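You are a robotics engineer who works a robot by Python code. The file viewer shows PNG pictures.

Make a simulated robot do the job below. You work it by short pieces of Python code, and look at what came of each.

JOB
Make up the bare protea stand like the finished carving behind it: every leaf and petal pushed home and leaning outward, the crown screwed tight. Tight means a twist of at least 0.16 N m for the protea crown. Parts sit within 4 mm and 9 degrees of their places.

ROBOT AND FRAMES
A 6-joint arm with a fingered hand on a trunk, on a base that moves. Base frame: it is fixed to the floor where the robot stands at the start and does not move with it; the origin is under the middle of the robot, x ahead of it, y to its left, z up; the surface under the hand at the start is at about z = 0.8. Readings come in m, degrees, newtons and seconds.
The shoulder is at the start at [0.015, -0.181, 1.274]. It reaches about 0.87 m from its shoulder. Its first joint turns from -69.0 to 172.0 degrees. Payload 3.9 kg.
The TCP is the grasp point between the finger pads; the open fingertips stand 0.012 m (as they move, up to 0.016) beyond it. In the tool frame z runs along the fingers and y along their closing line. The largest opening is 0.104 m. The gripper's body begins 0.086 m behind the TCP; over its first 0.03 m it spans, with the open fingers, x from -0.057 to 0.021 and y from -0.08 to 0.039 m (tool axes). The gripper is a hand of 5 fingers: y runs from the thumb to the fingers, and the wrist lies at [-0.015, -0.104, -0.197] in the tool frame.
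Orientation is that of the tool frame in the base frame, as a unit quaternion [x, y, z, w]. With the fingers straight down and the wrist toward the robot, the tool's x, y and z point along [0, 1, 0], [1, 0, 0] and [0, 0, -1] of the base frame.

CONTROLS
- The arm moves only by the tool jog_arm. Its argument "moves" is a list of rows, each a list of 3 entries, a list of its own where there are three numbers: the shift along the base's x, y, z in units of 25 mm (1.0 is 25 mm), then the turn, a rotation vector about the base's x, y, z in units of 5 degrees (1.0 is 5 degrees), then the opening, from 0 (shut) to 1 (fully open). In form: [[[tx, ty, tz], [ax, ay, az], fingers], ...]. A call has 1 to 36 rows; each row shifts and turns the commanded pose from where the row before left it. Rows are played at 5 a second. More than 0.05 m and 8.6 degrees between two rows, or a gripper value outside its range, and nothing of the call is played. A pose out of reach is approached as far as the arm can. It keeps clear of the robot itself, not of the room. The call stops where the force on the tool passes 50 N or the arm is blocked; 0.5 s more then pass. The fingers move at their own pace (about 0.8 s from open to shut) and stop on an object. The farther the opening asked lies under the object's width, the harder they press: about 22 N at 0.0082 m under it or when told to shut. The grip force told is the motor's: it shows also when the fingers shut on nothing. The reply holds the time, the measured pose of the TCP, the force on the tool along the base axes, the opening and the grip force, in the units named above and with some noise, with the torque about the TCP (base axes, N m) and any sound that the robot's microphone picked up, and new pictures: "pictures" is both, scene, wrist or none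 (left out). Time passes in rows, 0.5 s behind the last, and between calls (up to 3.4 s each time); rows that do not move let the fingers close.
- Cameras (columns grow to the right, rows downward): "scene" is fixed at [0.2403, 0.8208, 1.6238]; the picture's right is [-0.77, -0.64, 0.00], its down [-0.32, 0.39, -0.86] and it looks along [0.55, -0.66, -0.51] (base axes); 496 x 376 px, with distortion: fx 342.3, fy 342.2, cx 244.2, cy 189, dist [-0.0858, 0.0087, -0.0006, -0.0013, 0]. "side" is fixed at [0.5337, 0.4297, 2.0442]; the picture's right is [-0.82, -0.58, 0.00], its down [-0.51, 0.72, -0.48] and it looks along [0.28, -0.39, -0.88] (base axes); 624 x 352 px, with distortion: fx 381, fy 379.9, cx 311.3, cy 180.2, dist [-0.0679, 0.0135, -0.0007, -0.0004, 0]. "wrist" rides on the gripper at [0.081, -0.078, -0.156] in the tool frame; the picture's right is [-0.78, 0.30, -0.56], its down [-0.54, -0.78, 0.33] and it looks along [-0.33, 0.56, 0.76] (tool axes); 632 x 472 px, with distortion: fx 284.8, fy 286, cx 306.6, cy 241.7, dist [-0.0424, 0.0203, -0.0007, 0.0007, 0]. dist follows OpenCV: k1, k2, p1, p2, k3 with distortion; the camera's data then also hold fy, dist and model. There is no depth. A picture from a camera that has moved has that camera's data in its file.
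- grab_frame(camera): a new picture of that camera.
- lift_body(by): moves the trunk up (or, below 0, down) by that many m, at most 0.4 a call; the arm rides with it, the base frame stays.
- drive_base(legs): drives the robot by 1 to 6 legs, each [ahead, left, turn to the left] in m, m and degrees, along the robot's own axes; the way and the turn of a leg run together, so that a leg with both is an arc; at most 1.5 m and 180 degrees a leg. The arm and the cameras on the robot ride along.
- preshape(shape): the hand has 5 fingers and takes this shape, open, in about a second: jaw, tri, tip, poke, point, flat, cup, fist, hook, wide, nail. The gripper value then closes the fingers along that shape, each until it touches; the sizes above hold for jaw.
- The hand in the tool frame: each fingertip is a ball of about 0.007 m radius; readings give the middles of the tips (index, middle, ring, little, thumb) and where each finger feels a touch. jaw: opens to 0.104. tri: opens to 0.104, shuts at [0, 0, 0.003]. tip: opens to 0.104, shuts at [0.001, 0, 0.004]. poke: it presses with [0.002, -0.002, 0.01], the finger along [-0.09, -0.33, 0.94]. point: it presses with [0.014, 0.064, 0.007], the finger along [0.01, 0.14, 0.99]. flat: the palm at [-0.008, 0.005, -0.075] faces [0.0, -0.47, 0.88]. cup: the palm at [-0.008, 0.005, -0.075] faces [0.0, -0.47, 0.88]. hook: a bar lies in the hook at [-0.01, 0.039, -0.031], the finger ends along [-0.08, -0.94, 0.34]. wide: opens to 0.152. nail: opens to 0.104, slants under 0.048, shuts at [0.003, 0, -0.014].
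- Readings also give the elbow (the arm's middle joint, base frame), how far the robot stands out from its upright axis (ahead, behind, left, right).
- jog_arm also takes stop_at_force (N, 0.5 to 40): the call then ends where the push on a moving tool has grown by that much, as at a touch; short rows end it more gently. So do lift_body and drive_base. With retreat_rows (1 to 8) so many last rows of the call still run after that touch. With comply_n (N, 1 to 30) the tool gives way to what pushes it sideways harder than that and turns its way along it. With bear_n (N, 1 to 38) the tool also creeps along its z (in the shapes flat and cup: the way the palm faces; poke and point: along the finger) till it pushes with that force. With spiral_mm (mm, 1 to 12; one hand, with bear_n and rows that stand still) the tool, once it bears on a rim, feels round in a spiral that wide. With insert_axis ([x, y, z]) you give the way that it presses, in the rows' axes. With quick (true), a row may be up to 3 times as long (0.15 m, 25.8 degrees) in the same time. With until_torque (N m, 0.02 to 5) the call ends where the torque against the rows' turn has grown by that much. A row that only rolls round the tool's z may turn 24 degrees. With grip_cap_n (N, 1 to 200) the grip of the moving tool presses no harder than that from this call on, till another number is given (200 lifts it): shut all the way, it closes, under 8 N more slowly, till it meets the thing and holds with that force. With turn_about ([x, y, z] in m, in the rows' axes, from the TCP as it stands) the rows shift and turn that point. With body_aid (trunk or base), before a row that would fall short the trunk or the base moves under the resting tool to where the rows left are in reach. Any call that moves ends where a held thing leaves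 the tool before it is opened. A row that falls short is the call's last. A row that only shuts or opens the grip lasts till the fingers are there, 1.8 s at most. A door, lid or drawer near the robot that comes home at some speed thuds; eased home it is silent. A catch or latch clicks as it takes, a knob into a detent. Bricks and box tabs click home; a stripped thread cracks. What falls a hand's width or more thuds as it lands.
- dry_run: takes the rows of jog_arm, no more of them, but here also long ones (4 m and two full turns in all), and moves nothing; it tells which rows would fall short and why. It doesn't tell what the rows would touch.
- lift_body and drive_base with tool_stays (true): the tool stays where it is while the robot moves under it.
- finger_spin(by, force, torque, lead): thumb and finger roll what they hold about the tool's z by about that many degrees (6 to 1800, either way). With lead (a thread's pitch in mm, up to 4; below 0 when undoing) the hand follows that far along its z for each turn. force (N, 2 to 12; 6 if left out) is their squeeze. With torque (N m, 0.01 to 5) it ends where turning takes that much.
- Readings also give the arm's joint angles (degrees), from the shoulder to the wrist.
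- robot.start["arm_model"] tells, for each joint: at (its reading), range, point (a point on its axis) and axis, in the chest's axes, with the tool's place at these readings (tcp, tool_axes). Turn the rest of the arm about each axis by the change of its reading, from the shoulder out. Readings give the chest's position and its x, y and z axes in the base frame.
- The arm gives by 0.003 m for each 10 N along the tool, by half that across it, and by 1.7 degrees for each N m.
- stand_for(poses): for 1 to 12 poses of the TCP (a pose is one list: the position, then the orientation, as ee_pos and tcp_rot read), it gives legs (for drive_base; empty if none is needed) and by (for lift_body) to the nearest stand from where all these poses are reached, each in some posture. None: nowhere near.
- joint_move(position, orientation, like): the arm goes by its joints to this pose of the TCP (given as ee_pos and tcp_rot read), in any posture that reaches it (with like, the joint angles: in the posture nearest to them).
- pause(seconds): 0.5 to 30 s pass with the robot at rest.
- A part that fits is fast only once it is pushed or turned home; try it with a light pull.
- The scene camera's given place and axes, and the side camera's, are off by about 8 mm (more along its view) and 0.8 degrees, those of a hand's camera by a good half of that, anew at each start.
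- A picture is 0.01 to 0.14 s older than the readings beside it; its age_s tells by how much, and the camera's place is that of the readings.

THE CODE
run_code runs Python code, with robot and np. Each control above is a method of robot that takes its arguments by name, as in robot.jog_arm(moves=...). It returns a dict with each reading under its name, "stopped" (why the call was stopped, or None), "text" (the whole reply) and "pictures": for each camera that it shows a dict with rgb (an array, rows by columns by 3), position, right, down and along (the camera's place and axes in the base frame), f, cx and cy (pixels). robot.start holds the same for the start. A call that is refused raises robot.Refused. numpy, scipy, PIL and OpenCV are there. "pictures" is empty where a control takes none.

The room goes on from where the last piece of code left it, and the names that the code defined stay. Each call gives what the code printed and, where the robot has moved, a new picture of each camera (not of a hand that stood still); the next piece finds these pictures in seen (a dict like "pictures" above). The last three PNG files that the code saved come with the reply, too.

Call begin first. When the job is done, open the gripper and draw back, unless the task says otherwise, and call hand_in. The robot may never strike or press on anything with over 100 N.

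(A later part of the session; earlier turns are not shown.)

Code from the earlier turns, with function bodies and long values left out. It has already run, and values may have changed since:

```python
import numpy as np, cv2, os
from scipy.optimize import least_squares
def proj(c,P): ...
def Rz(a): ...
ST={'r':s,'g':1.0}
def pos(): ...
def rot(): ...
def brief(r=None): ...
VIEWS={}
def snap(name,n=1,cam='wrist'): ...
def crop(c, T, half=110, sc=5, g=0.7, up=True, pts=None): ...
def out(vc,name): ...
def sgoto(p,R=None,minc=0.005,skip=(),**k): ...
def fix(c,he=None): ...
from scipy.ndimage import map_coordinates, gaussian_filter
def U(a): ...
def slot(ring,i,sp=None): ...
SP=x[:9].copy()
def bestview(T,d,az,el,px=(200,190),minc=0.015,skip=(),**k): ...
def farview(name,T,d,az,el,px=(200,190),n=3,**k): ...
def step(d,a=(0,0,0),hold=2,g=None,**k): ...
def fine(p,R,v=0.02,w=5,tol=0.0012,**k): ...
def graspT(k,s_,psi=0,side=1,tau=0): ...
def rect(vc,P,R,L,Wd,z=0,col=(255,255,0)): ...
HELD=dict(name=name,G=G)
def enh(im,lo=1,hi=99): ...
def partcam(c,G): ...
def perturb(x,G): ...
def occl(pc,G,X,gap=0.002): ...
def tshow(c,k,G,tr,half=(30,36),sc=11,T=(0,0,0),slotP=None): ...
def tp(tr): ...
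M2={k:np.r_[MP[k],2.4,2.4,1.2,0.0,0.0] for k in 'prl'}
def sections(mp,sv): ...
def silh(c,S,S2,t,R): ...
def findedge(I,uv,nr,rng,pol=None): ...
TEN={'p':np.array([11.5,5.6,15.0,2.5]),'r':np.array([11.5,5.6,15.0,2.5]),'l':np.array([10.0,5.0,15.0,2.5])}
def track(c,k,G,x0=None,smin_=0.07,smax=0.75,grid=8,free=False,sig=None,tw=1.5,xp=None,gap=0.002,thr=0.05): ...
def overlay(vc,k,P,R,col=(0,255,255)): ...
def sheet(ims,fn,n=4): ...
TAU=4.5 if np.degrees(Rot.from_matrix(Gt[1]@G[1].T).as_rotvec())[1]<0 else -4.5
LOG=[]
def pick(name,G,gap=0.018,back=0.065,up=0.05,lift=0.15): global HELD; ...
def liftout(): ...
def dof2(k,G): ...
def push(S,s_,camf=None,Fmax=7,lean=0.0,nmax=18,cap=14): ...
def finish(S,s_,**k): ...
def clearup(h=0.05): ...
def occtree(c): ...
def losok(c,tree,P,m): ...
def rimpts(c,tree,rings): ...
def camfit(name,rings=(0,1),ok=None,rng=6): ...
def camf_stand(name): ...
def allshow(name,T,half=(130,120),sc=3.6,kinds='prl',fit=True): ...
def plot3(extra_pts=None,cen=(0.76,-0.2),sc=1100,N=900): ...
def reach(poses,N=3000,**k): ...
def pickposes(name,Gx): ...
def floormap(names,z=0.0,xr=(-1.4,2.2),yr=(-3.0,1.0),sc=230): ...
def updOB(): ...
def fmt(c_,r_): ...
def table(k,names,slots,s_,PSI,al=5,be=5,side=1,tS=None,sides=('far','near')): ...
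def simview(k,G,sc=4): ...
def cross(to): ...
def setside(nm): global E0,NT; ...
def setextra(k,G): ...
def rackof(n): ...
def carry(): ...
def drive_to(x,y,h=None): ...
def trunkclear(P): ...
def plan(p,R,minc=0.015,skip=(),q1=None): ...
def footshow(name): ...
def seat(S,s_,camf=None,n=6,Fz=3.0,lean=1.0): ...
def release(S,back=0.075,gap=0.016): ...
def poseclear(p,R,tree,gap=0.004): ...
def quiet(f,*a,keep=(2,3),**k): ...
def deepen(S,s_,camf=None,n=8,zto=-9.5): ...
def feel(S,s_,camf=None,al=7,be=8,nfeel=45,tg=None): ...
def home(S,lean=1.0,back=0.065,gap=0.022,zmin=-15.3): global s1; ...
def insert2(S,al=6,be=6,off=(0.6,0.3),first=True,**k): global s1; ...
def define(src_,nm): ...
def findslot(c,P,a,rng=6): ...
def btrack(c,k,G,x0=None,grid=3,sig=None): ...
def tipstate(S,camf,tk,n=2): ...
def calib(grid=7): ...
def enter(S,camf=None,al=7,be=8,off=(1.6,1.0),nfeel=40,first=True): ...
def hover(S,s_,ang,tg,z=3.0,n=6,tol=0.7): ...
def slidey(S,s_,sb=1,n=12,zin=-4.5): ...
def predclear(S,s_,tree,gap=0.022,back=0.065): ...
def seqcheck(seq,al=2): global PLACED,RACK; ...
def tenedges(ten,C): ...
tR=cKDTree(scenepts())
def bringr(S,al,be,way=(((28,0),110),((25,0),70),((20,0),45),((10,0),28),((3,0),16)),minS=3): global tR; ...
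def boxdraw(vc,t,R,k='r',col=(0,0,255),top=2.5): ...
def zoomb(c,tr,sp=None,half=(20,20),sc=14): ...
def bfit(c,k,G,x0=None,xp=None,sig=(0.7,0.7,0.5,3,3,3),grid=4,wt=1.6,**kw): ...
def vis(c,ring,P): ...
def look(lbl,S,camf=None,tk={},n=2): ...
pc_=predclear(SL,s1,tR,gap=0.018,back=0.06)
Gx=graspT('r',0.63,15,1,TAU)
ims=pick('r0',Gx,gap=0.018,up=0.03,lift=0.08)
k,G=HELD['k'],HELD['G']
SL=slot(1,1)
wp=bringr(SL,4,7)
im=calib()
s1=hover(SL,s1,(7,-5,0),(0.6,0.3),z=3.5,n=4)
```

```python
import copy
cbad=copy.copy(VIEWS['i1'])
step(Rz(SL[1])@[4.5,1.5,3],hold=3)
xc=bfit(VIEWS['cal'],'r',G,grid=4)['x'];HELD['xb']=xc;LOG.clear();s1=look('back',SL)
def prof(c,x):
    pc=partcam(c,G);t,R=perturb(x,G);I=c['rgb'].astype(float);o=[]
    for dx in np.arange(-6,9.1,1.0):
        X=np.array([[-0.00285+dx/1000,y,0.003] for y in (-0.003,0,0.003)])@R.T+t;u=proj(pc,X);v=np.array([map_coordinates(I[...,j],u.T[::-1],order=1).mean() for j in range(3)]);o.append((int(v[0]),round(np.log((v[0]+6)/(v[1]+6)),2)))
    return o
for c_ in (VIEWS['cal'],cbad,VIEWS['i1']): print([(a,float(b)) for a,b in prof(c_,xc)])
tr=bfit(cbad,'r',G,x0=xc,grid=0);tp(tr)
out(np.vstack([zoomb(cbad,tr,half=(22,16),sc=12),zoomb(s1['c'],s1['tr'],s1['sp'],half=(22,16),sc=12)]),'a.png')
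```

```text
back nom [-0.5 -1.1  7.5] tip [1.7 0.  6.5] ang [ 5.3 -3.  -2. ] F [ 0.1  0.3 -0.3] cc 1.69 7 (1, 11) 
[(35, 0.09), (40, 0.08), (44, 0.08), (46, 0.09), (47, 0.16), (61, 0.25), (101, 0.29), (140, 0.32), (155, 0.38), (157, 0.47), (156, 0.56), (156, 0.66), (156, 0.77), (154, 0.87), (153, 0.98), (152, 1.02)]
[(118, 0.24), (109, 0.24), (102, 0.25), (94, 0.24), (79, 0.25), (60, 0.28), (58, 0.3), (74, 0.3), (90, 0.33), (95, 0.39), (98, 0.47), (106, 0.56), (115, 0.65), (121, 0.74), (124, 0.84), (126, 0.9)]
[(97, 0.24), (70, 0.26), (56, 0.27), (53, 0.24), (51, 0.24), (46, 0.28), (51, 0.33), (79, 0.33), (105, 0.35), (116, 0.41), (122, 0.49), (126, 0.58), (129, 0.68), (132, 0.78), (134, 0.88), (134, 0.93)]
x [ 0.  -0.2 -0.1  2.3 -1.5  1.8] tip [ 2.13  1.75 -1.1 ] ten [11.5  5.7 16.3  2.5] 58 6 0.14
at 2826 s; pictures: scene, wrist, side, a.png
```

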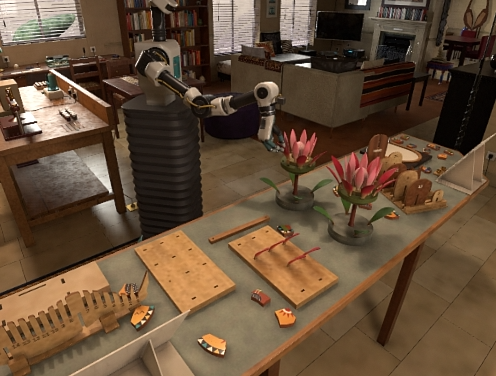

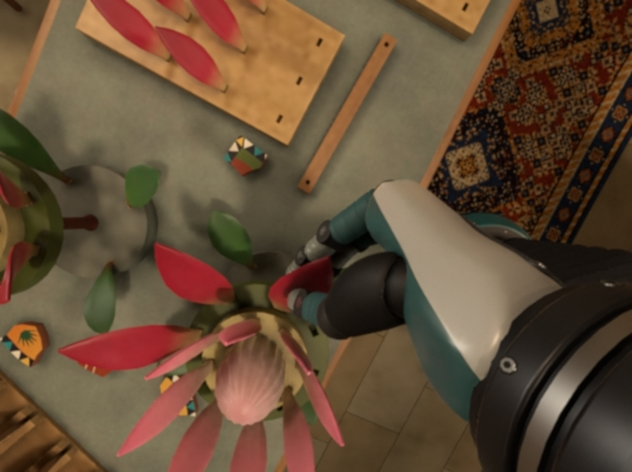

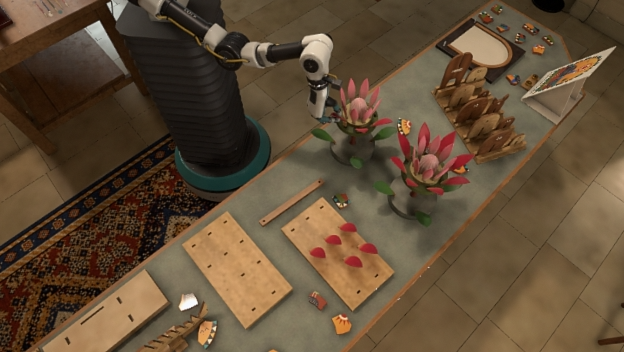

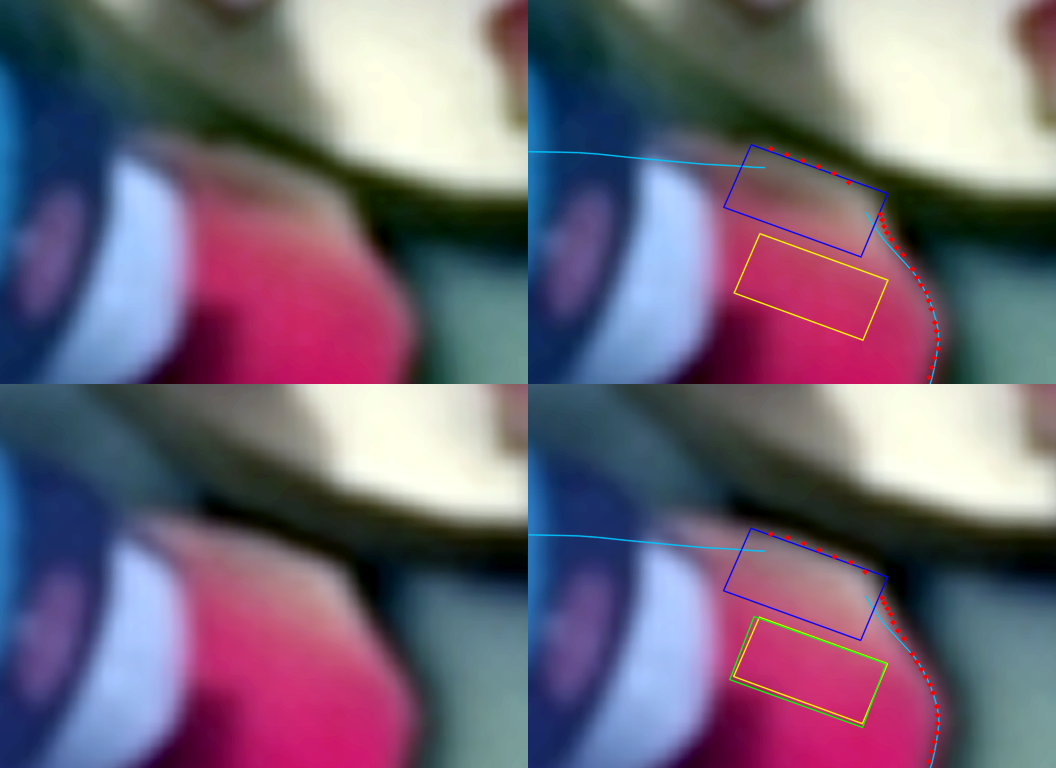

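```python
def bfit(c,k,G,x0=None,xp=None,sig=(0.7,0.7,0.5,3,3,3),grid=4,wt=1.6,**kw):
    pc=partcam(c,G);I=c['rgb'].astype(float);Ch=gaussian_filter(np.log((I[...,0]+6)/(I[...,1]+6)),0.5);Rl=gaussian_filter(np.log(I[...,0]+6),0.5)
    x=np.zeros(6) if x0 is None else np.array(x0,float);xp=np.zeros(6) if xp is None else xp;sig=np.array(sig,float)
    sv=np.linspace(0.05,0.985,48);S_=sections(M2[k],sv);S2_=sections(M2[k],sv+0.004);nb=len(S_);ss=np.r_[sv,sv,np.zeros(7)]
    smp=lambda A,u:map_coordinates(A,u.reshape(-1,2).T[::-1],order=1,mode='nearest').reshape(u.shape[:-1])
    L_,Wd,H,_=TEN[k]/1000;XT=np.array([[-Wd/2,y*L_/2,0.003] for y in np.linspace(-0.7,0.7,7)]);thr=np.interp(ss,[0,0.1,0.25],[0.12,0.2,0.6]);w0=np.r_[np.where(ss[:nb]<0.15,0.5,1.0),np.full(7,wt)]
    XI=np.array([[-Wd/2+HELD.get('iso',4.6)/1000,y,0.003] for y in (-0.003,0,0.003)])
    def iso(t,R): return (smp(Ch,proj(pc,XI@R.T+t)).mean()-0.62)/0.1
    def geo(x):
        t,R=perturb(x,G);X,uv,nr,wd,j=silh(pc,S_,S2_,t,R);Xt=XT@R.T+t;u=proj(pc,Xt);d=u[-1]-u[0];n=np.array([d[1],-d[0]])/np.linalg.norm(d);n*=np.sign(n@(proj(pc,Xt[:1]-0.001*R[:,0])[0]-u[0]))
        return np.vstack([X,Xt]),np.vstack([uv,u]),np.vstack([nr,np.tile(n,(7,1))]),np.vstack([S_[np.arange(nb),j],XT])
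    def con(u,n,d=1.1,s=None): return np.clip(smp(Ch,u-d*n)-smp(Ch,u+d*n)+0.5*(s<0.2)*(smp(Rl,u-d*n)-smp(Rl,u+d*n)),-0.3,0.3)
    if grid:
        X,uv,nr,Xl=geo(x);ok=~occl(pc,G,X,0.004);mk=dof2(k,G);best=(-9,x)
        for a in np.arange(-grid,grid+.1,1.0):
            for b in np.arange(-grid,grid+.1,1.0):
                xx=x+mk([a,b]);t,R=perturb(xx,G);sc_=(w0[ok]*con(proj(pc,Xl[ok]@R.T+t),nr[ok],s=ss[ok])).mean()-0.001*np.hypot(a,b)-0.02*min(abs(iso(t,R)),5)
                if sc_>best[0]: best=(sc_,xx)
        x=best[1]
    for rng in (2.5,1.5,1.25):
        X,uv,nr,Xb=geo(x);tg,gm=findedge(I,uv,nr,rng);ins=smp(Ch,tg-2.0*nr);ok=(gm>0.05)&~occl(pc,G,X,0.004)&(ins>thr)&(con(tg,nr,2.0,ss)>0.07)&((ss>0)|(ins<0.48));ww=(w0*np.minimum(gm/0.15,1))[ok]
        def rs(z): t,R=perturb(z,G);return ((proj(pc,Xb@R.T+t)-tg)*nr).sum(1)
        so=least_squares(lambda z:np.r_[rs(z)[ok]*ww/0.45,(z-xp)/sig,np.full(3,iso(*perturb(z,G))/0.4)],x,loss='soft_l1',diff_step=1e-3,x_scale=1.0);x=so.x
    t,R=perturb(x,G);e=rs(x)
    return dict(x=x,t=t,R=R,ten=TEN[k],n=int(ok.sum()),nt=int(ok[nb:].sum()),rms=float(np.median(np.abs(e[ok]))) if ok.any() else 9,tip=(t+R@[0,0,-H]+[0,0,H])*1000,tg=tg[ok],pc=pc,res=np.where(ok,e,np.nan),iso=iso(t,R))
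xbad=xc+dof2('r',G)([5,3])
for c_,x0 in ((VIEWS['cal'],None),(VIEWS['cal'],xc),(cbad,xc),(cbad,xbad),(VIEWS['i1'],xc),(VIEWS['pk2'],xc),(VIEWS['pkg'],xc)):
    tr=bfit(c_,'r',G,x0=x0+1e-3 if x0 is not None else np.full(6,0.01),grid=4);print(round(tr['iso'],2),end=' ');tp(tr)
```

```text
-0.01 x [ 0.   0.1 -0.1  0.6 -0.8  1.2] tip [ 1.13  0.13 -0.65] ten [11.5  5.7 16.3  2.5] 59 7 0.16
-0.01 x [ 0.   0.1 -0.1  0.6 -0.8  1.2] tip [ 1.13  0.13 -0.65] ten [11.5  5.7 16.3  2.5] 59 7 0.16
-0.18 x [ 0.  -0.2 -0.1  2.3 -1.6  1.9] tip [ 2.18  1.69 -1.12] ten [11.5  5.7 16.3  2.5] 58 6 0.14
-0.18 x [ 0.  -0.2 -0.1  2.3 -1.6  1.9] tip [ 2.18  1.69 -1.12] ten [11.5  5.7 16.3  2.5] 58 6 0.14
0.03 x [-0.  -0.2 -0.1  2.3 -1.6  1.8] tip [ 2.1   1.69 -1.12] ten [11.5  5.7 16.3  2.5] 59 7 0.14
0.14 x [ 0.5 -0.5 -0.   1.8 -1.   0.4] tip [ 1.97  1.73 -0.75] ten [11.5  5.7 16.3  2.5] 52 0 0.17
-0.02 x [ 0.4 -0.5 -0.   0.9  0.1  0.6] tip [0.22 0.27 0.06] ten [11.5  5.7 16.3  2.5] 54 0 0.15
at 2826 s; pictures: none, as the robot has not moved
```

```python
LOG.clear();s1=look('again',SL);s1=hover(SL,s1,(7,-5,0),(0.7,0.5),z=3.3,n=5)
HELD['tg']=np.array([0.7,0.5])
s1=feel(SL,s1,None,5,7,nfeel=24);print(s1['ok']);sheet(LOG[-1::-3][::-1][-6:],'a.png',6)
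```

```text
again nom [-0.5 -1.1  7.5] tip [1.7 0.  6.5] ang [ 5.4 -2.9 -1.9] F [ 0.1  0.3 -0.3] cc 1.69 7 (1, 11) 
hover nom [-2.  -0.2  7.9] tip [0.3 0.8 6.9] ang [ 5.4 -4.6 -2.2] F [-0.2  0.1 -0.2] cc 1.69 7 (1, 12) 
hover nom [-1.7 -1.2  7.1] tip [5.4 0.6 4. ] ang [ 6.4 -8.7  0.5] F [0.2 0.2 0.2] cc 1.57 3 (1, 13) 
hover nom [-5.8 -1.1  8.7] tip [ 0.7 -0.1  5.1] ang [ 5.5 -5.2 -0.2] F [ 0.1 -0.2  0.1] cc 1.49 0 (1, 11) 
hover nom [-5.5  0.4  7.3] tip [ 0.6 -1.2  4. ] ang [ 4.3 -4.3  1.4] F [-0.2  0.1 -0.4] cc 1.57 3 (1, 10) 
hover nom [-6.4  0.8  6.9] tip [-0.1 -0.6  3.5] ang [ 6.5 -4.5  1.7] F [-0.3 -0.2 -0. ] cc 1.6 4 (1, 9) 
feel nom [-6.3  2.1  6.6] tip [-0.2  3.5  3.6] ang [ 8.2 -4.7  0.1] F [-0.1  0.1 -0.1] cc 1.54 4 (0, 9) 
feel nom [-4.2  0.6  5.9] tip [1.9 2.1 2.8] ang [ 8.3 -4.8  0.2] F [ 0.  -0.3 -0. ] cc 1.6 5 (1, 11) 
feel nom [-4.6 -0.5  5.9] tip [1.4 1.5 3. ] ang [ 8.5 -4.5  0.2] F [-0.1 -0.1 -0.2] cc 1.57 4 (1, 8) 
feel nom [-5.2 -0.   5.2] tip [1.1 2.  2.2] ang [ 8.6 -4.5  0.3] F [-0.2 -0.3  0.1] cc 1.54 4 (1, 9) 
feel nom [-5.4 -1.1  5.6] tip [-0.   0.5  3. ] ang [ 7.8 -4.  -0.5] F [ 0.1 -0.2 -0.3] cc 1.57 2 (1, 7) 
feel nom [-5.3 -0.9  3.9] tip [0.8 1.3 1. ] ang [ 8.7 -4.5  0.3] F [ 0.1 -0.2 -0.1] cc 1.54 4 (1, 9) 
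feel nom [-5.6 -0.9  4.2] tip [-0.1  0.7  1.4] ang [ 8.  -4.2 -0.3] F [0.  0.1 0. ] cc 1.6 3 (1, 8) 
feel nom [-5.3 -1.   3.7] tip [0.8 1.4 0.8] ang [ 8.9 -4.5  0.4] F [ 0.1 -0.1 -0.2] cc 1.66 6 (1, 7) 
feel nom [-4.5 -2.3  1.4] tip [ 1.2  0.1 -1.3] ang [ 8.8 -4.2  0.3] F [ 0.1  0.2 -0.1] cc 1.69 7 (1, 10) 
feel nom [-4.7 -3.4  1.2] tip [ 0.9  0.3 -1.2] ang [ 9.6 -4.2 -0.1] F [0.3 0.3 1.1] cc 1.66 7 (1, 10) 
feel nom [-5.5 -3.1  1.2] tip [-1.6 -3.4 -0.7] ang [ 6.3 -2.4 -0.5] F [ 0.2 -0.1  0.2] cc 1.71 7 (1, 11) 
feel nom [-4.8 -2.3  1.9] tip [-1.  -2.6 -0. ] ang [ 6.3 -2.4 -0.5] F [ 0.2 -0.3  0.1] cc 1.71 7 (1, 9) 
feel nom [-3.7 -0.8  1.8] tip [ 0.9  1.2 -0.3] ang [ 8.7 -3.2  1. ] F [-0.2  0.1 -0.1] cc 1.66 7 (1, 10) 
feel nom [-3.8 -1.9  1.8] tip [ 0.7  0.1 -0.3] ang [ 8.8 -3.2  1. ] F [ 0.2  0.1 -0. ] cc 1.66 7 (1, 9) 
feel nom [-3.8 -1.8  1.8] tip [ 0.8  0.4 -0.3] ang [ 8.7 -3.1  0.6] F [ 0.2 -0.1  0.1] cc 1.69 7 (1, 9) 
feel nom [-3.6 -1.9  0.9] tip [ 0.8 -0.1 -1.2] ang [ 8.2 -3.   0.7] F [ 0.   0.1 -0.3] cc 1.66 7 (1, 10) 
feel nom [-4.2 -2.7 -0.8] tip [-0.3  1.1 -2.4] ang [ 9.6 -2.6  0.3] F [0.1 0.3 0. ] cc 1.66 7 (1, 9) 
feel nom [-4.6 -2.3 -1.5] tip [-0.1  1.4 -3.4] ang [ 9.3 -3.1  0.2] F [ 0.1  0.3 -0.1] cc 1.69 7 (1, 10) 
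feel nom [-5.2 -1.8 -2.2] tip [-0.5  1.6 -4.1] ang [ 9.4 -3.1  0.4] F [-0.1  0.3 -0.2] cc 1.69 7 (1, 10) 
deep nom [-3.7 -2.4 -3.1] tip [-0.7  1.1 -4.4] ang [ 6.9 -0.  -0.7] F [ 0.   0.1 -0.1] cc 1.69 7 (1, 9) 
deep nom [-3.9 -2.6 -4.4] tip [-0.7  0.9 -6. ] ang [ 4.1 -0.1 -0.5] F [-0.1  0.1 -0.6] cc 1.66 7 (1, 11) 
deep nom [-5.  -2.4 -5.9] tip [-0.9  0.4 -8.3] ang [ 2.5 -1.   0.9] F [ 0.1  0.1 -0. ] cc 1.69 7 (1, 9) 
deep nom [-4.7 -2.7 -6.7] tip [-0.7  0.2 -9.1] ang [ 0.8 -1.   0.7] F [ 0.3  0.  -0.2] cc 1.66 7 (1, 9) 
deep nom [-4.4 -2.8 -7.4] tip [-0.9  0.3 -9.5] ang [ 0.9 -0.6  0.6] F [ 0.4  0.1 -0.7] cc 1.69 7 (1, 9) 
True
at 2862 s; pictures: scene, wrist, side, a.png
```

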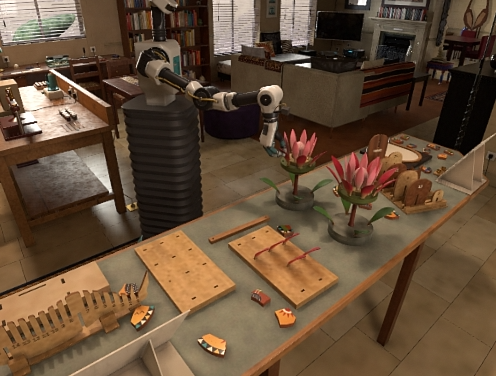

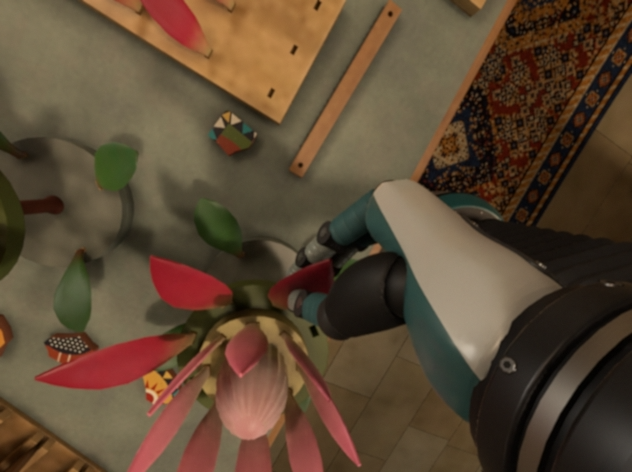

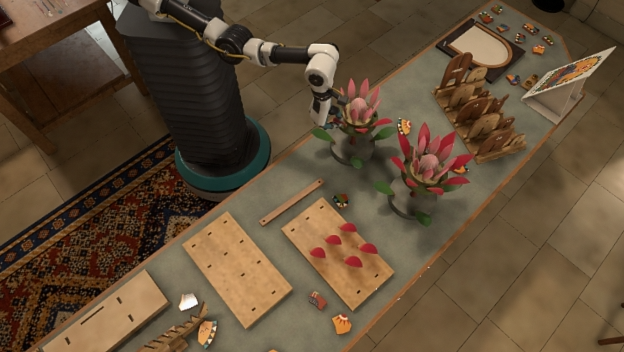

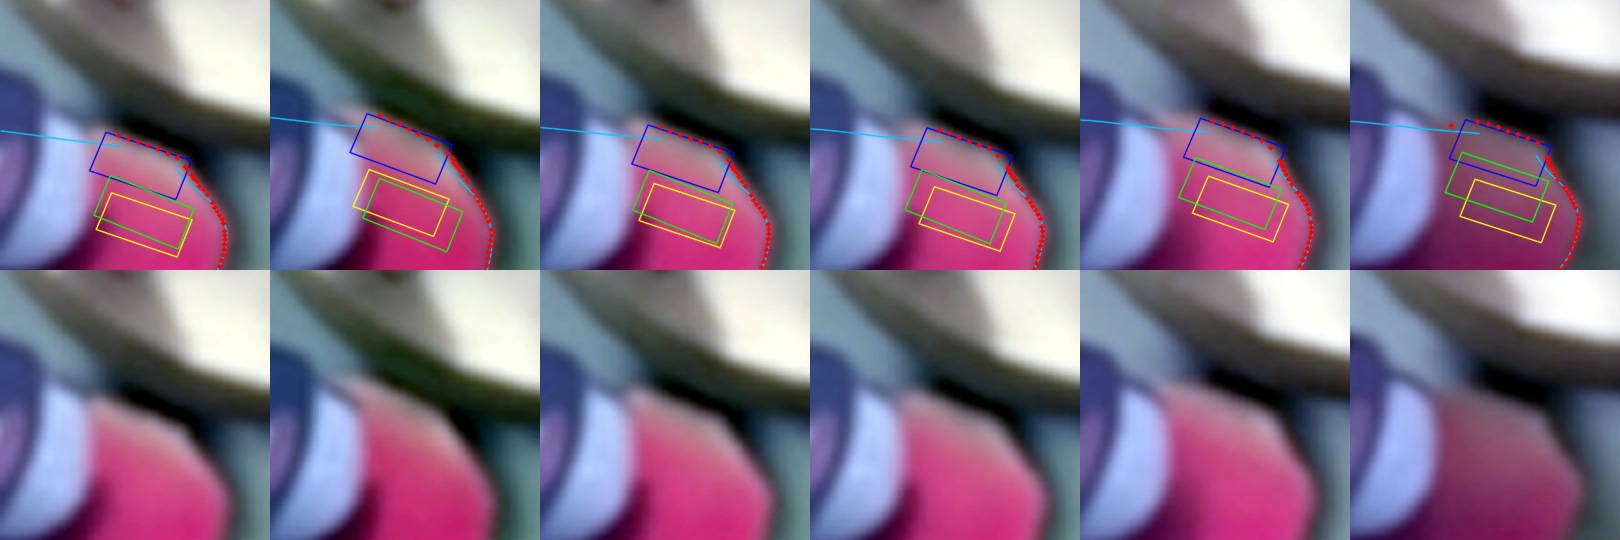

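```python
pc_=predclear(SL,s1,tR,gap=0.018,back=0.06);print(pc_);assert min(pc_)>6
home(SL,lean=0.65,back=0.06,gap=0.018,zmin=-15.8)
```

```text
[29, 25, 41, 58]
... 3 more
push nom [ -3.8  -2.3 -15. ] tip [ -1.2   1.  -16.4] ang [0.6 0.5 0.3] F [ 0.  -0.2 -0.1] cc 1.77 7 (1, 8) 
push nom [ -3.3  -2.5 -15.5] tip [ -1.2   1.  -16.6] ang [0.9 0.9 0.6] F [-0.  -0.3  1. ] cc 1.66 7 (1, 10) 
push nom [ -3.   -1.9 -15.7] tip [ -1.    1.  -16.8] ang [0.5 1.  0.6] F [ 0.2 -0.5  3.5] cc 1.66 6 (1, 10) 
seat nom [ -3.2  -1.9 -16. ] tip [ -1.2   0.9 -17. ] ang [0.5 1.  0.5] F [1.  0.1 3.8] cc 1.77 7 (1, 10) 
seat nom [ -4.4  -2.4 -17.1] tip [ -1.2   0.7 -18.8] ang [0.5 0.2 0.5] F [0.4 0.1 1.2] cc 1.74 7 (1, 8) 
seat nom [ -5.7  -3.3 -16.8] tip [ -1.7   0.4 -19.1] ang [ 1.1 -0.6  0.4] F [1.3 0.3 2.9] cc 1.66 4 (1, 9) 
seat nom [ -5.6  -2.9 -16.8] tip [ -1.3   0.7 -19.2] ang [ 1.1 -0.8  0.7] F [1.5 0.  3.2] cc 1.69 6 (1, 8)
at 2878 s; pictures: scene, wrist, side, b.png
```

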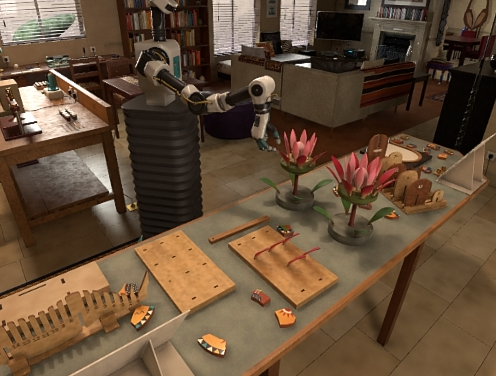

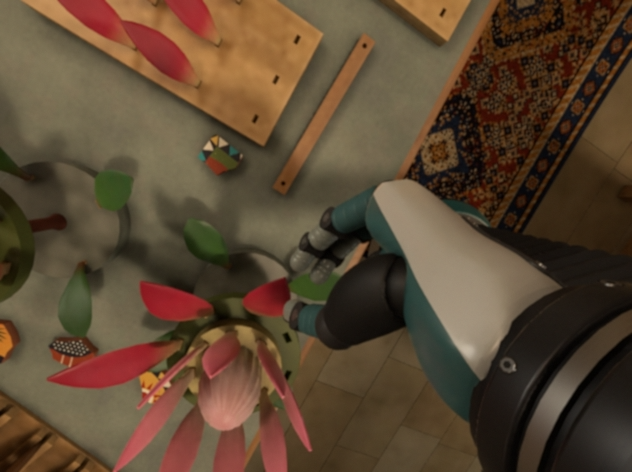

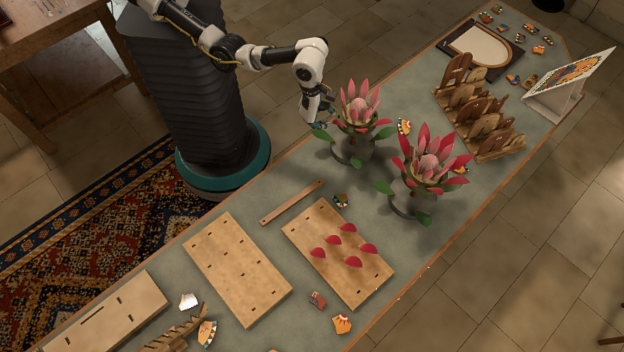

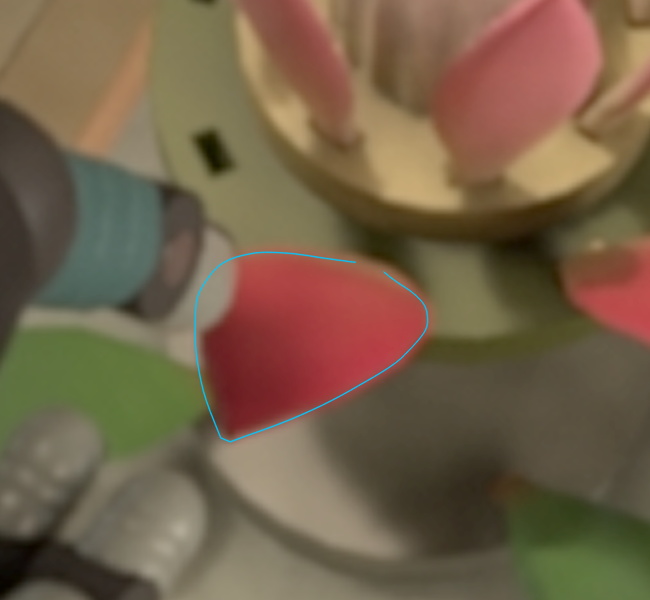

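```python
print(clearup(0.05));updOB()
T_=np.r_[SP[:2],1.03]+0.05*U(105)
c=farview('sv3',T_,0.19,30,12,px=(190,200))
if c is not None: out(allshow('sv3',T_+[0,0,0.02],half=(110,85),sc=4.2),'a.png')
```

```text
(np.float64(0.018305469679165583), 'or0')
no view sv3
at 2879 s; pictures: scene, wrist, side
```

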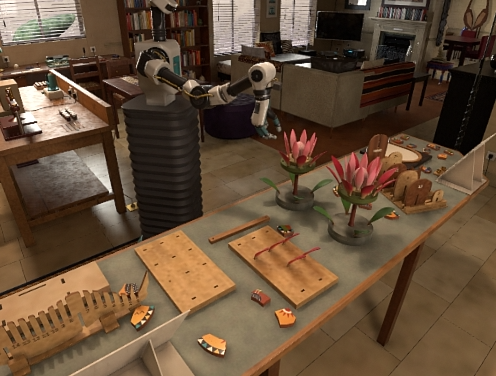

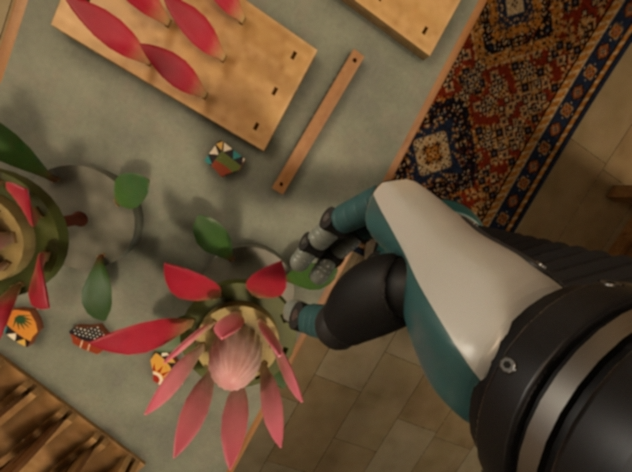

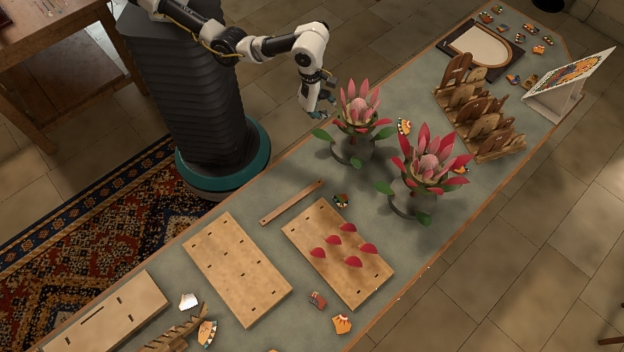

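```python
T_=np.r_[SP[:2],1.02]+0.05*U(115)
for d_,az_,el_,px_ in [(0.19,60,12,(170,200)),(0.21,45,12,(170,200)),(0.17,105,10,(170,200)),(0.19,80,10,(170,200)),(0.22,30,12,(150,200))]:
    bv=bestview(T_,d_,az_,el_,px_);print(d_,az_,el_,None if bv is None else (round(bv[0]['S'],1),bv[0]['cl']))
```

```text
0.19 60 12 None
0.21 45 12 None
0.17 105 10 None
0.19 80 10 None
0.22 30 12 (np.float64(21.9), (np.float64(0.06796582226117986), 'table'))
at 2879 s; pictures: none, as the robot has not moved
```

```python
c=farview('sv3',T_,0.22,30,12,px=(150,200),n=5)
out(allshow('sv3',T_+[0,0,0.03],half=(110,85),sc=4.2),'a.png')
def stubs(name,idx,ring=1,half=(16,14),sc=12,fit=True):
    cf=camfit(name)[0] if fit else fix(VIEWS[name]);o=[]
    for i in idx:
        P,a=slot(ring,i);vc=crop(cf,P+[0,0,0.005],half,sc);vc['rgb']=enh(vc['rgb']);raw=vc['rgb'].copy();rect(vc,P,Rz(a),0.012,0.006,col=(0,255,0));rect(vc,P+[0,0,0.003],Rz(a),0.0115,0.0057,col=(0,0,255));overlay(vc,'prl'[ring],P,Rz(a),col=(0,200,255));o.append(np.vstack([raw,vc['rgb']]))
    return np.hstack(o)
out(stubs('sv3',[1,2]),'b.png')
```

```text
t 2895.3 p [ 0.8617 -0.1687  1.0223] F [0.9, 0.1, -0.2] T [0.0, -0.03, 0.01] gap 0.0171 gf 0.0 q [55.8, 18.6, 0.0, 86.9, 39.2, -46.2, -13.2]  
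[   1.6667   -0.3421 -172.4   ] 1.0987
at 2895 s; pictures: scene, wrist, side, a.png, b.png
```

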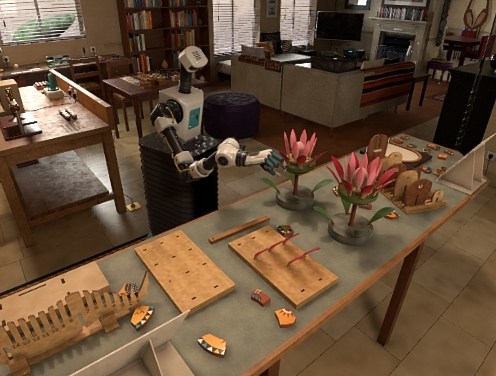

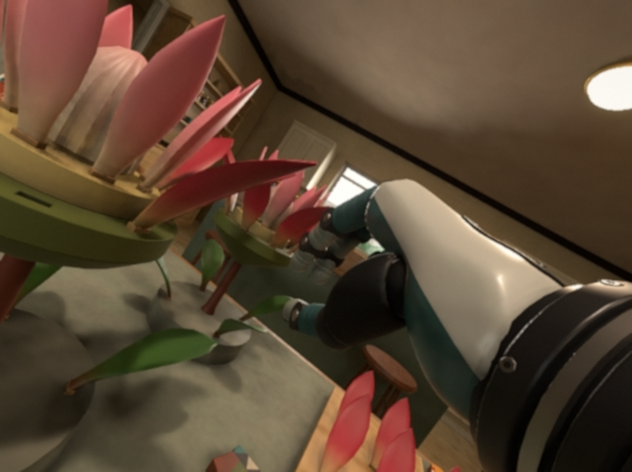

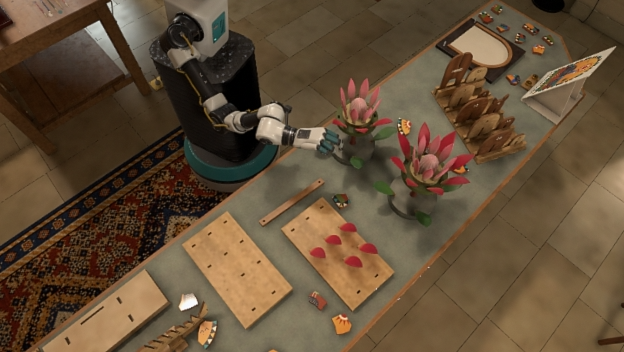

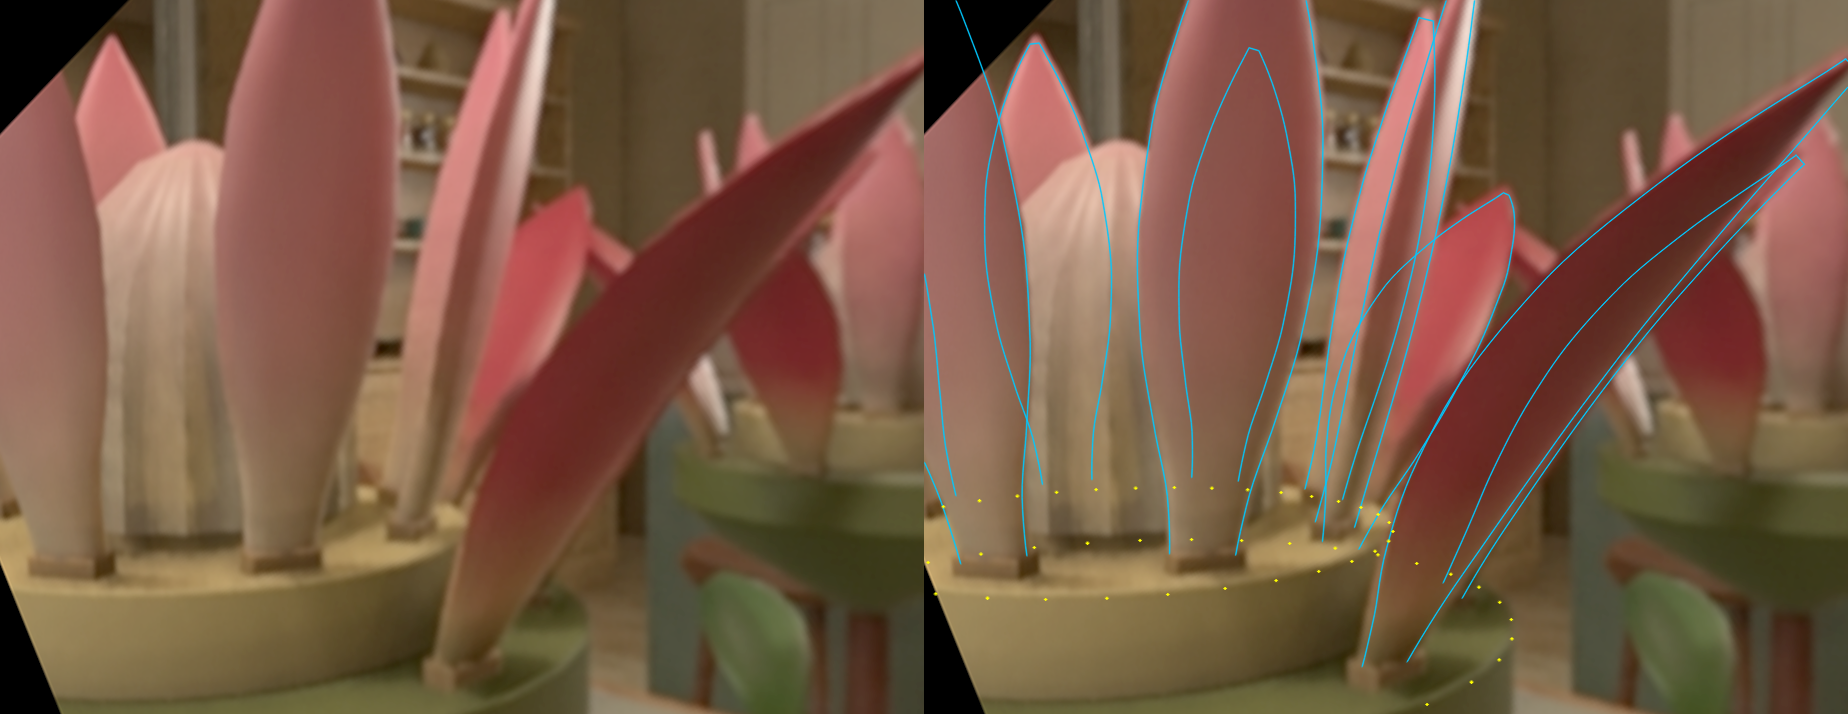

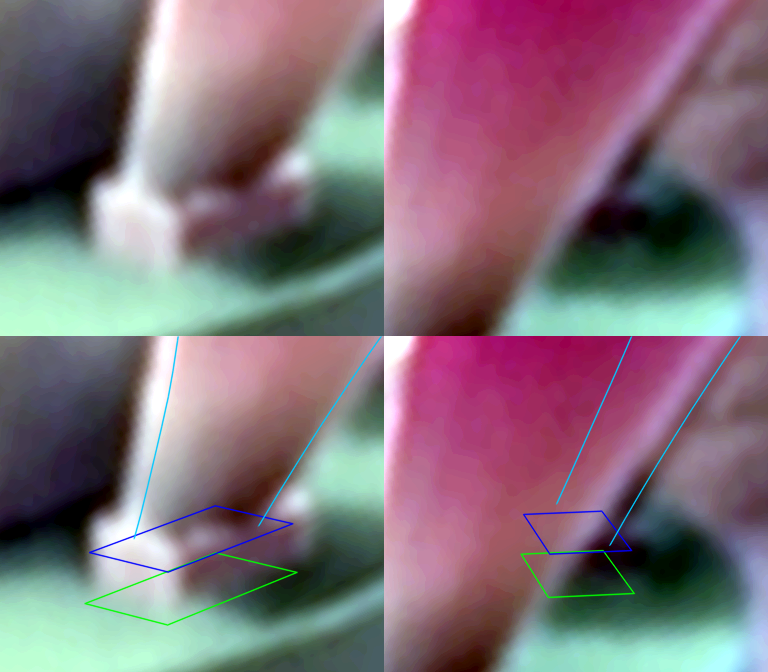

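```python
sgoto(pos()-0.06*rot()[:,2]+[0,0,0.03]);cross('near');brief()
```

```text
near [ 0.0256 -0.1052 -9.6   ]
t 2939.9 p [ 0.5813 -0.4254  1.4772] F [0.4, 0.1, 1.2] T [0.0, 0.01, 0.02] gap 0.0171 gf 0.1 q [53.7, 16.2, 0.0, 116.3, 34.3, -65.8, -15.2]
at 2940 s; pictures: scene, wrist, side
```

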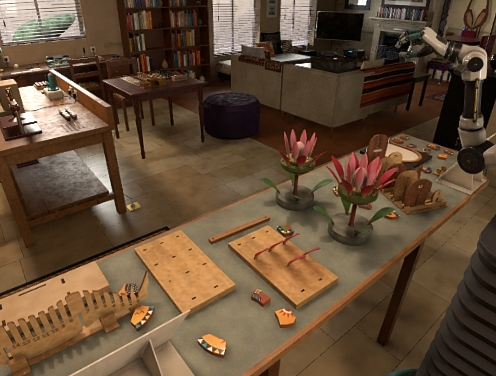

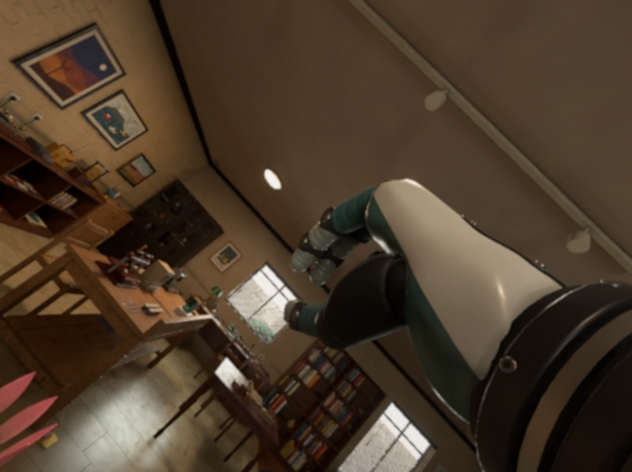

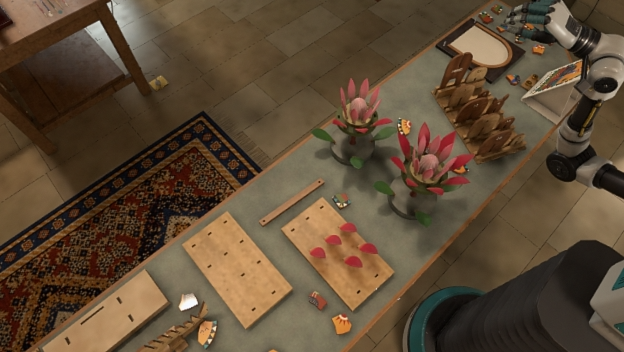

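```python
seqcheck([('r6','near',4,0.66,(-12,-15))])
setside('near');updOB()
Gx=graspT('r',0.66,-13,1,TAU)
ims=pick('r6',Gx,gap=0.018,up=0.04,lift=0.12);out(np.hstack(ims),'a.png')
```

```text
r6 near slot 4 s 0.66 psi -12 self 7 pick 27 14 ins [(7, 23, 6), (-7, 23, 8)]
r6 near slot 4 s 0.66 psi -15 self 5 pick 21 18 ins [(7, 23, 8), (-7, 23, 10)]
base [-0.0666 -0.1961 68.6   ] 1.341 S 14.1
pre 0.2 x [ 0.2 -1.7  0.1  0.   0.2 -0.8] tip [-0.53 -0.48  0.39] ten [11.5  5.7 16.3  2.5] 48 0 0.18
at x [ 0.9  0.4 -0.   0.2 -0.1  0.3] tip [ 1.02  0.46 -0.08] ten [11.5  5.7 16.3  2.5] 32 0 0.1
grip 8.0 [-0.14  0.08  0.08] [[0.0088, 0.0027, 0.0045], [-0.0073, 0.0027, 0.004], None, None, [0.0004, -0.0021, 0.0035]]
out [[0.0086, 0.0019, 0.0037], [-0.0083, 0.0026, 0.0037], None, None, [-0.0001, -0.0024, 0.0034]]
lifted x [ 0.1 -0.1  0.2  1.8  0.2  1.4] tip [-0.2   1.45  0.33] ten [11.5  5.7 16.3  2.5] 34 0 0.13
at 2969 s; pictures: scene, wrist, side, a.png
```

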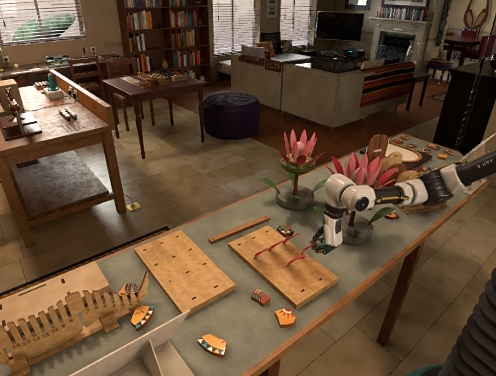

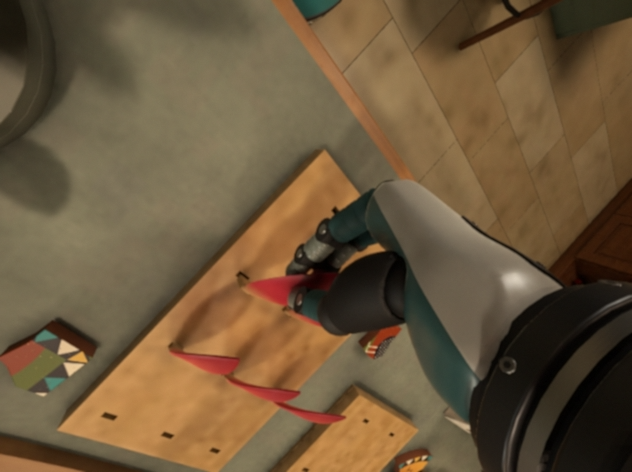

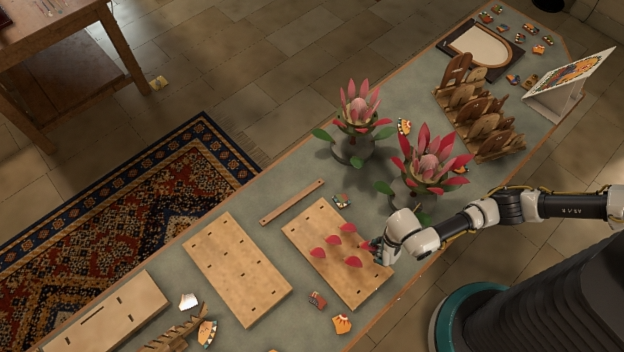

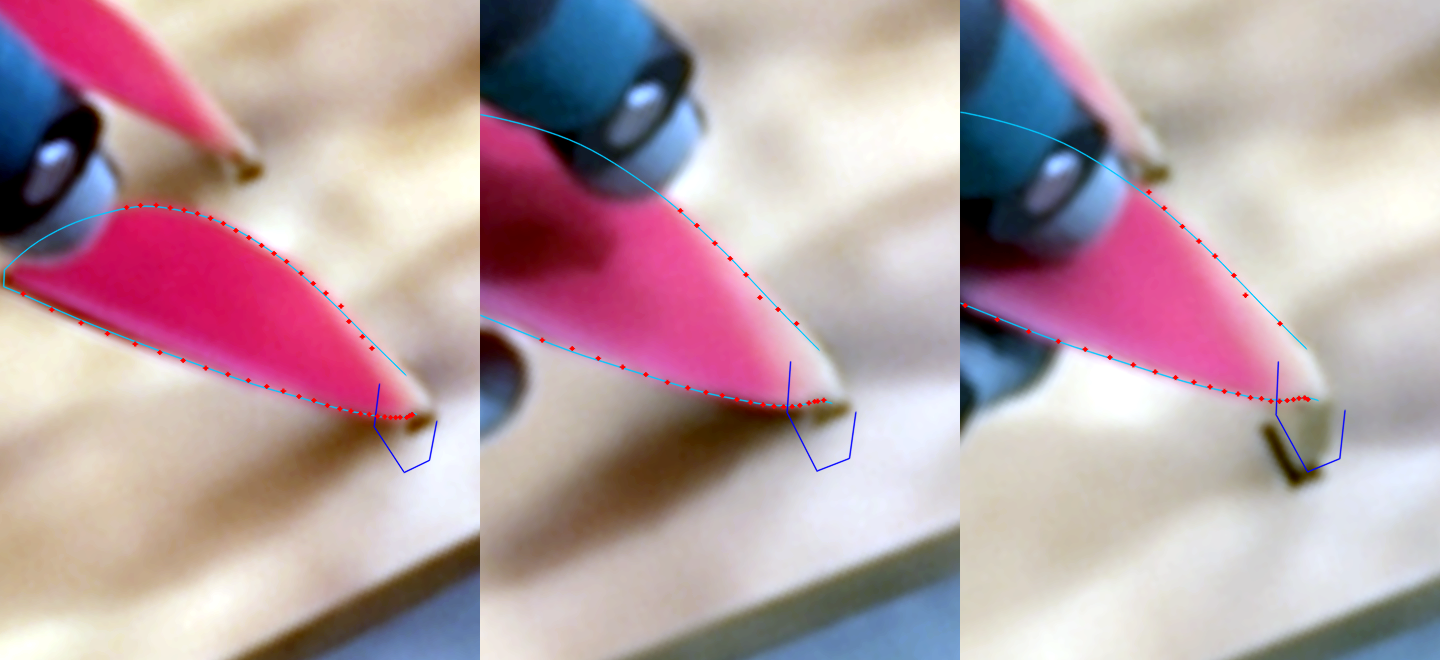

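```python
liftout();updOB();cross('far');brief();print(ST['r'].get('touch'))
c=snap('car',3);k,G=HELD['k'],HELD['G'];tr=track(c,k,G,grid=7,tw=2.0,smax=0.97,sig=np.array([1.0,1.0,0.7,2.5,4,1.2]));tp(tr);out(tshow(c,k,G,tr,half=(40,45),sc=8,T=G[0]*0.3),'a.png')
```

```text
up [[0.0098, 0.0019, 0.0041], [-0.0085, 0.0029, 0.0042], None, None, [-0.0003, -0.0033, 0.0044]]
far [  1.3501  -1.0966 173.3   ]
t 3015.8 p [ 0.8128 -0.7545  1.3562] F [0.2, 0.8, -1.1] T [-0.01, -0.01, -0.01] gap 0.0 gf 8.0 q [50.2, 24.2, 0.0, 118.9, 47.3, -101.0, -105.3]  
[[0.008, 0.0012, 0.0038], [-0.0095, 0.0024, 0.0043], None, None, [0.0001, -0.004, 0.0043]]
x [-1.8 -0.4  0.8 -0.1 -0.4  0.6] tip [-1.24 -1.11  0.53] ten [11.5  5.7 16.3  2.5] 27 13 0.24
at 3016 s; pictures: scene, wrist, side, a.png
```

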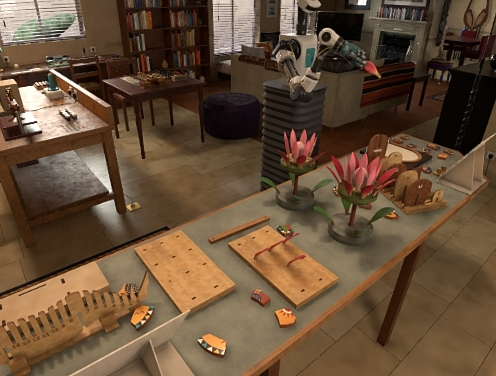

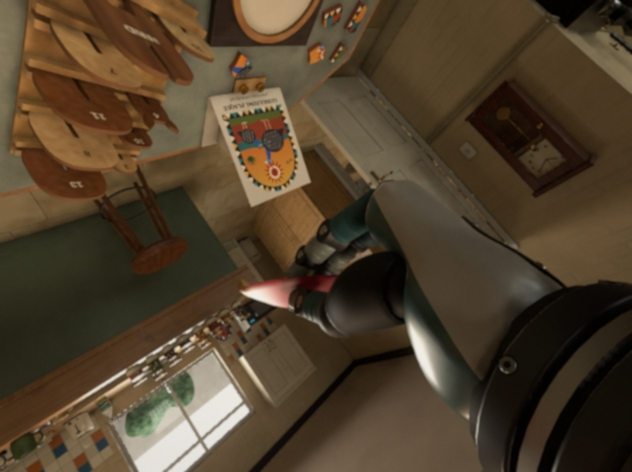

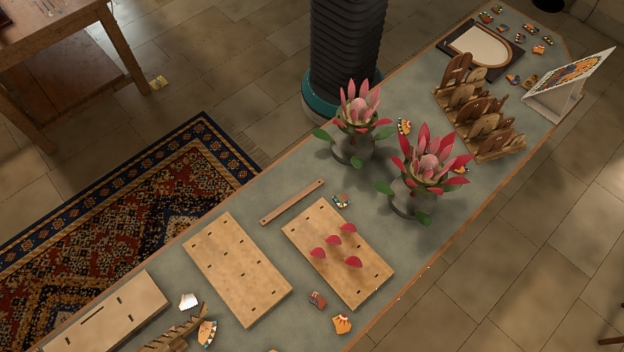

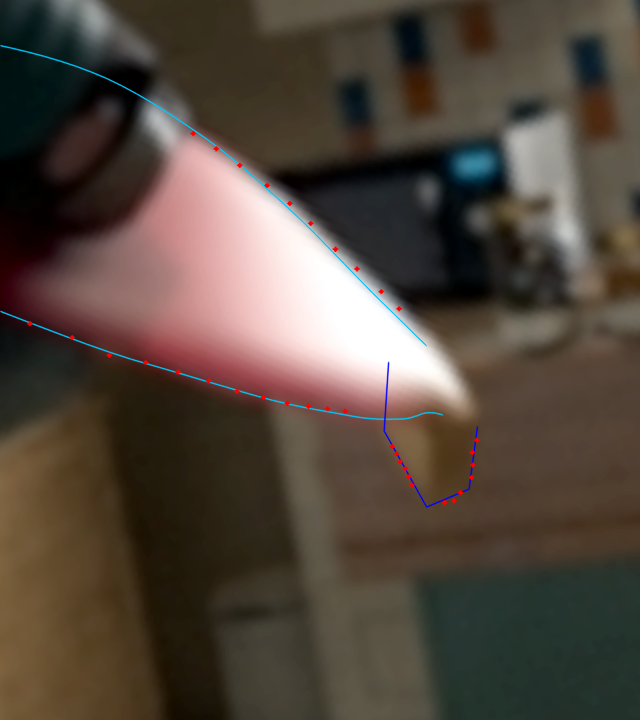

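```python
SL=slot(1,4);wp=bringr(SL,5,-6)
im=calib();LOG.clear();s1=look('45',SL);out(im,'b.png');sheet(LOG,'a.png',1)
```

```text
way [(87, 31), (59, 24), (44, 23), (32, 17), (24, 14)]
S 6.2 (np.float64(0.11185747659045425), 'op6')
[  1.3383  -0.8978 173.4   ] 1.3419
margin 10.096132463621075
cal x [-2.2 -0.2  0.1  0.1 -0.1  1.2] tip [-2.02 -1.1  -0.01] ten [11.5  5.7 16.3  2.5] 41 17 0.16
45 nom [20.3 -2.4 44.6] tip [20.5 -2.4 44.6] ang [-6.  -5.7  1.2] F [-0.1  0.1 -0.2] cc 1.37  (4, 10)
at 3031 s; pictures: scene, wrist, side, b.png, a.png
```

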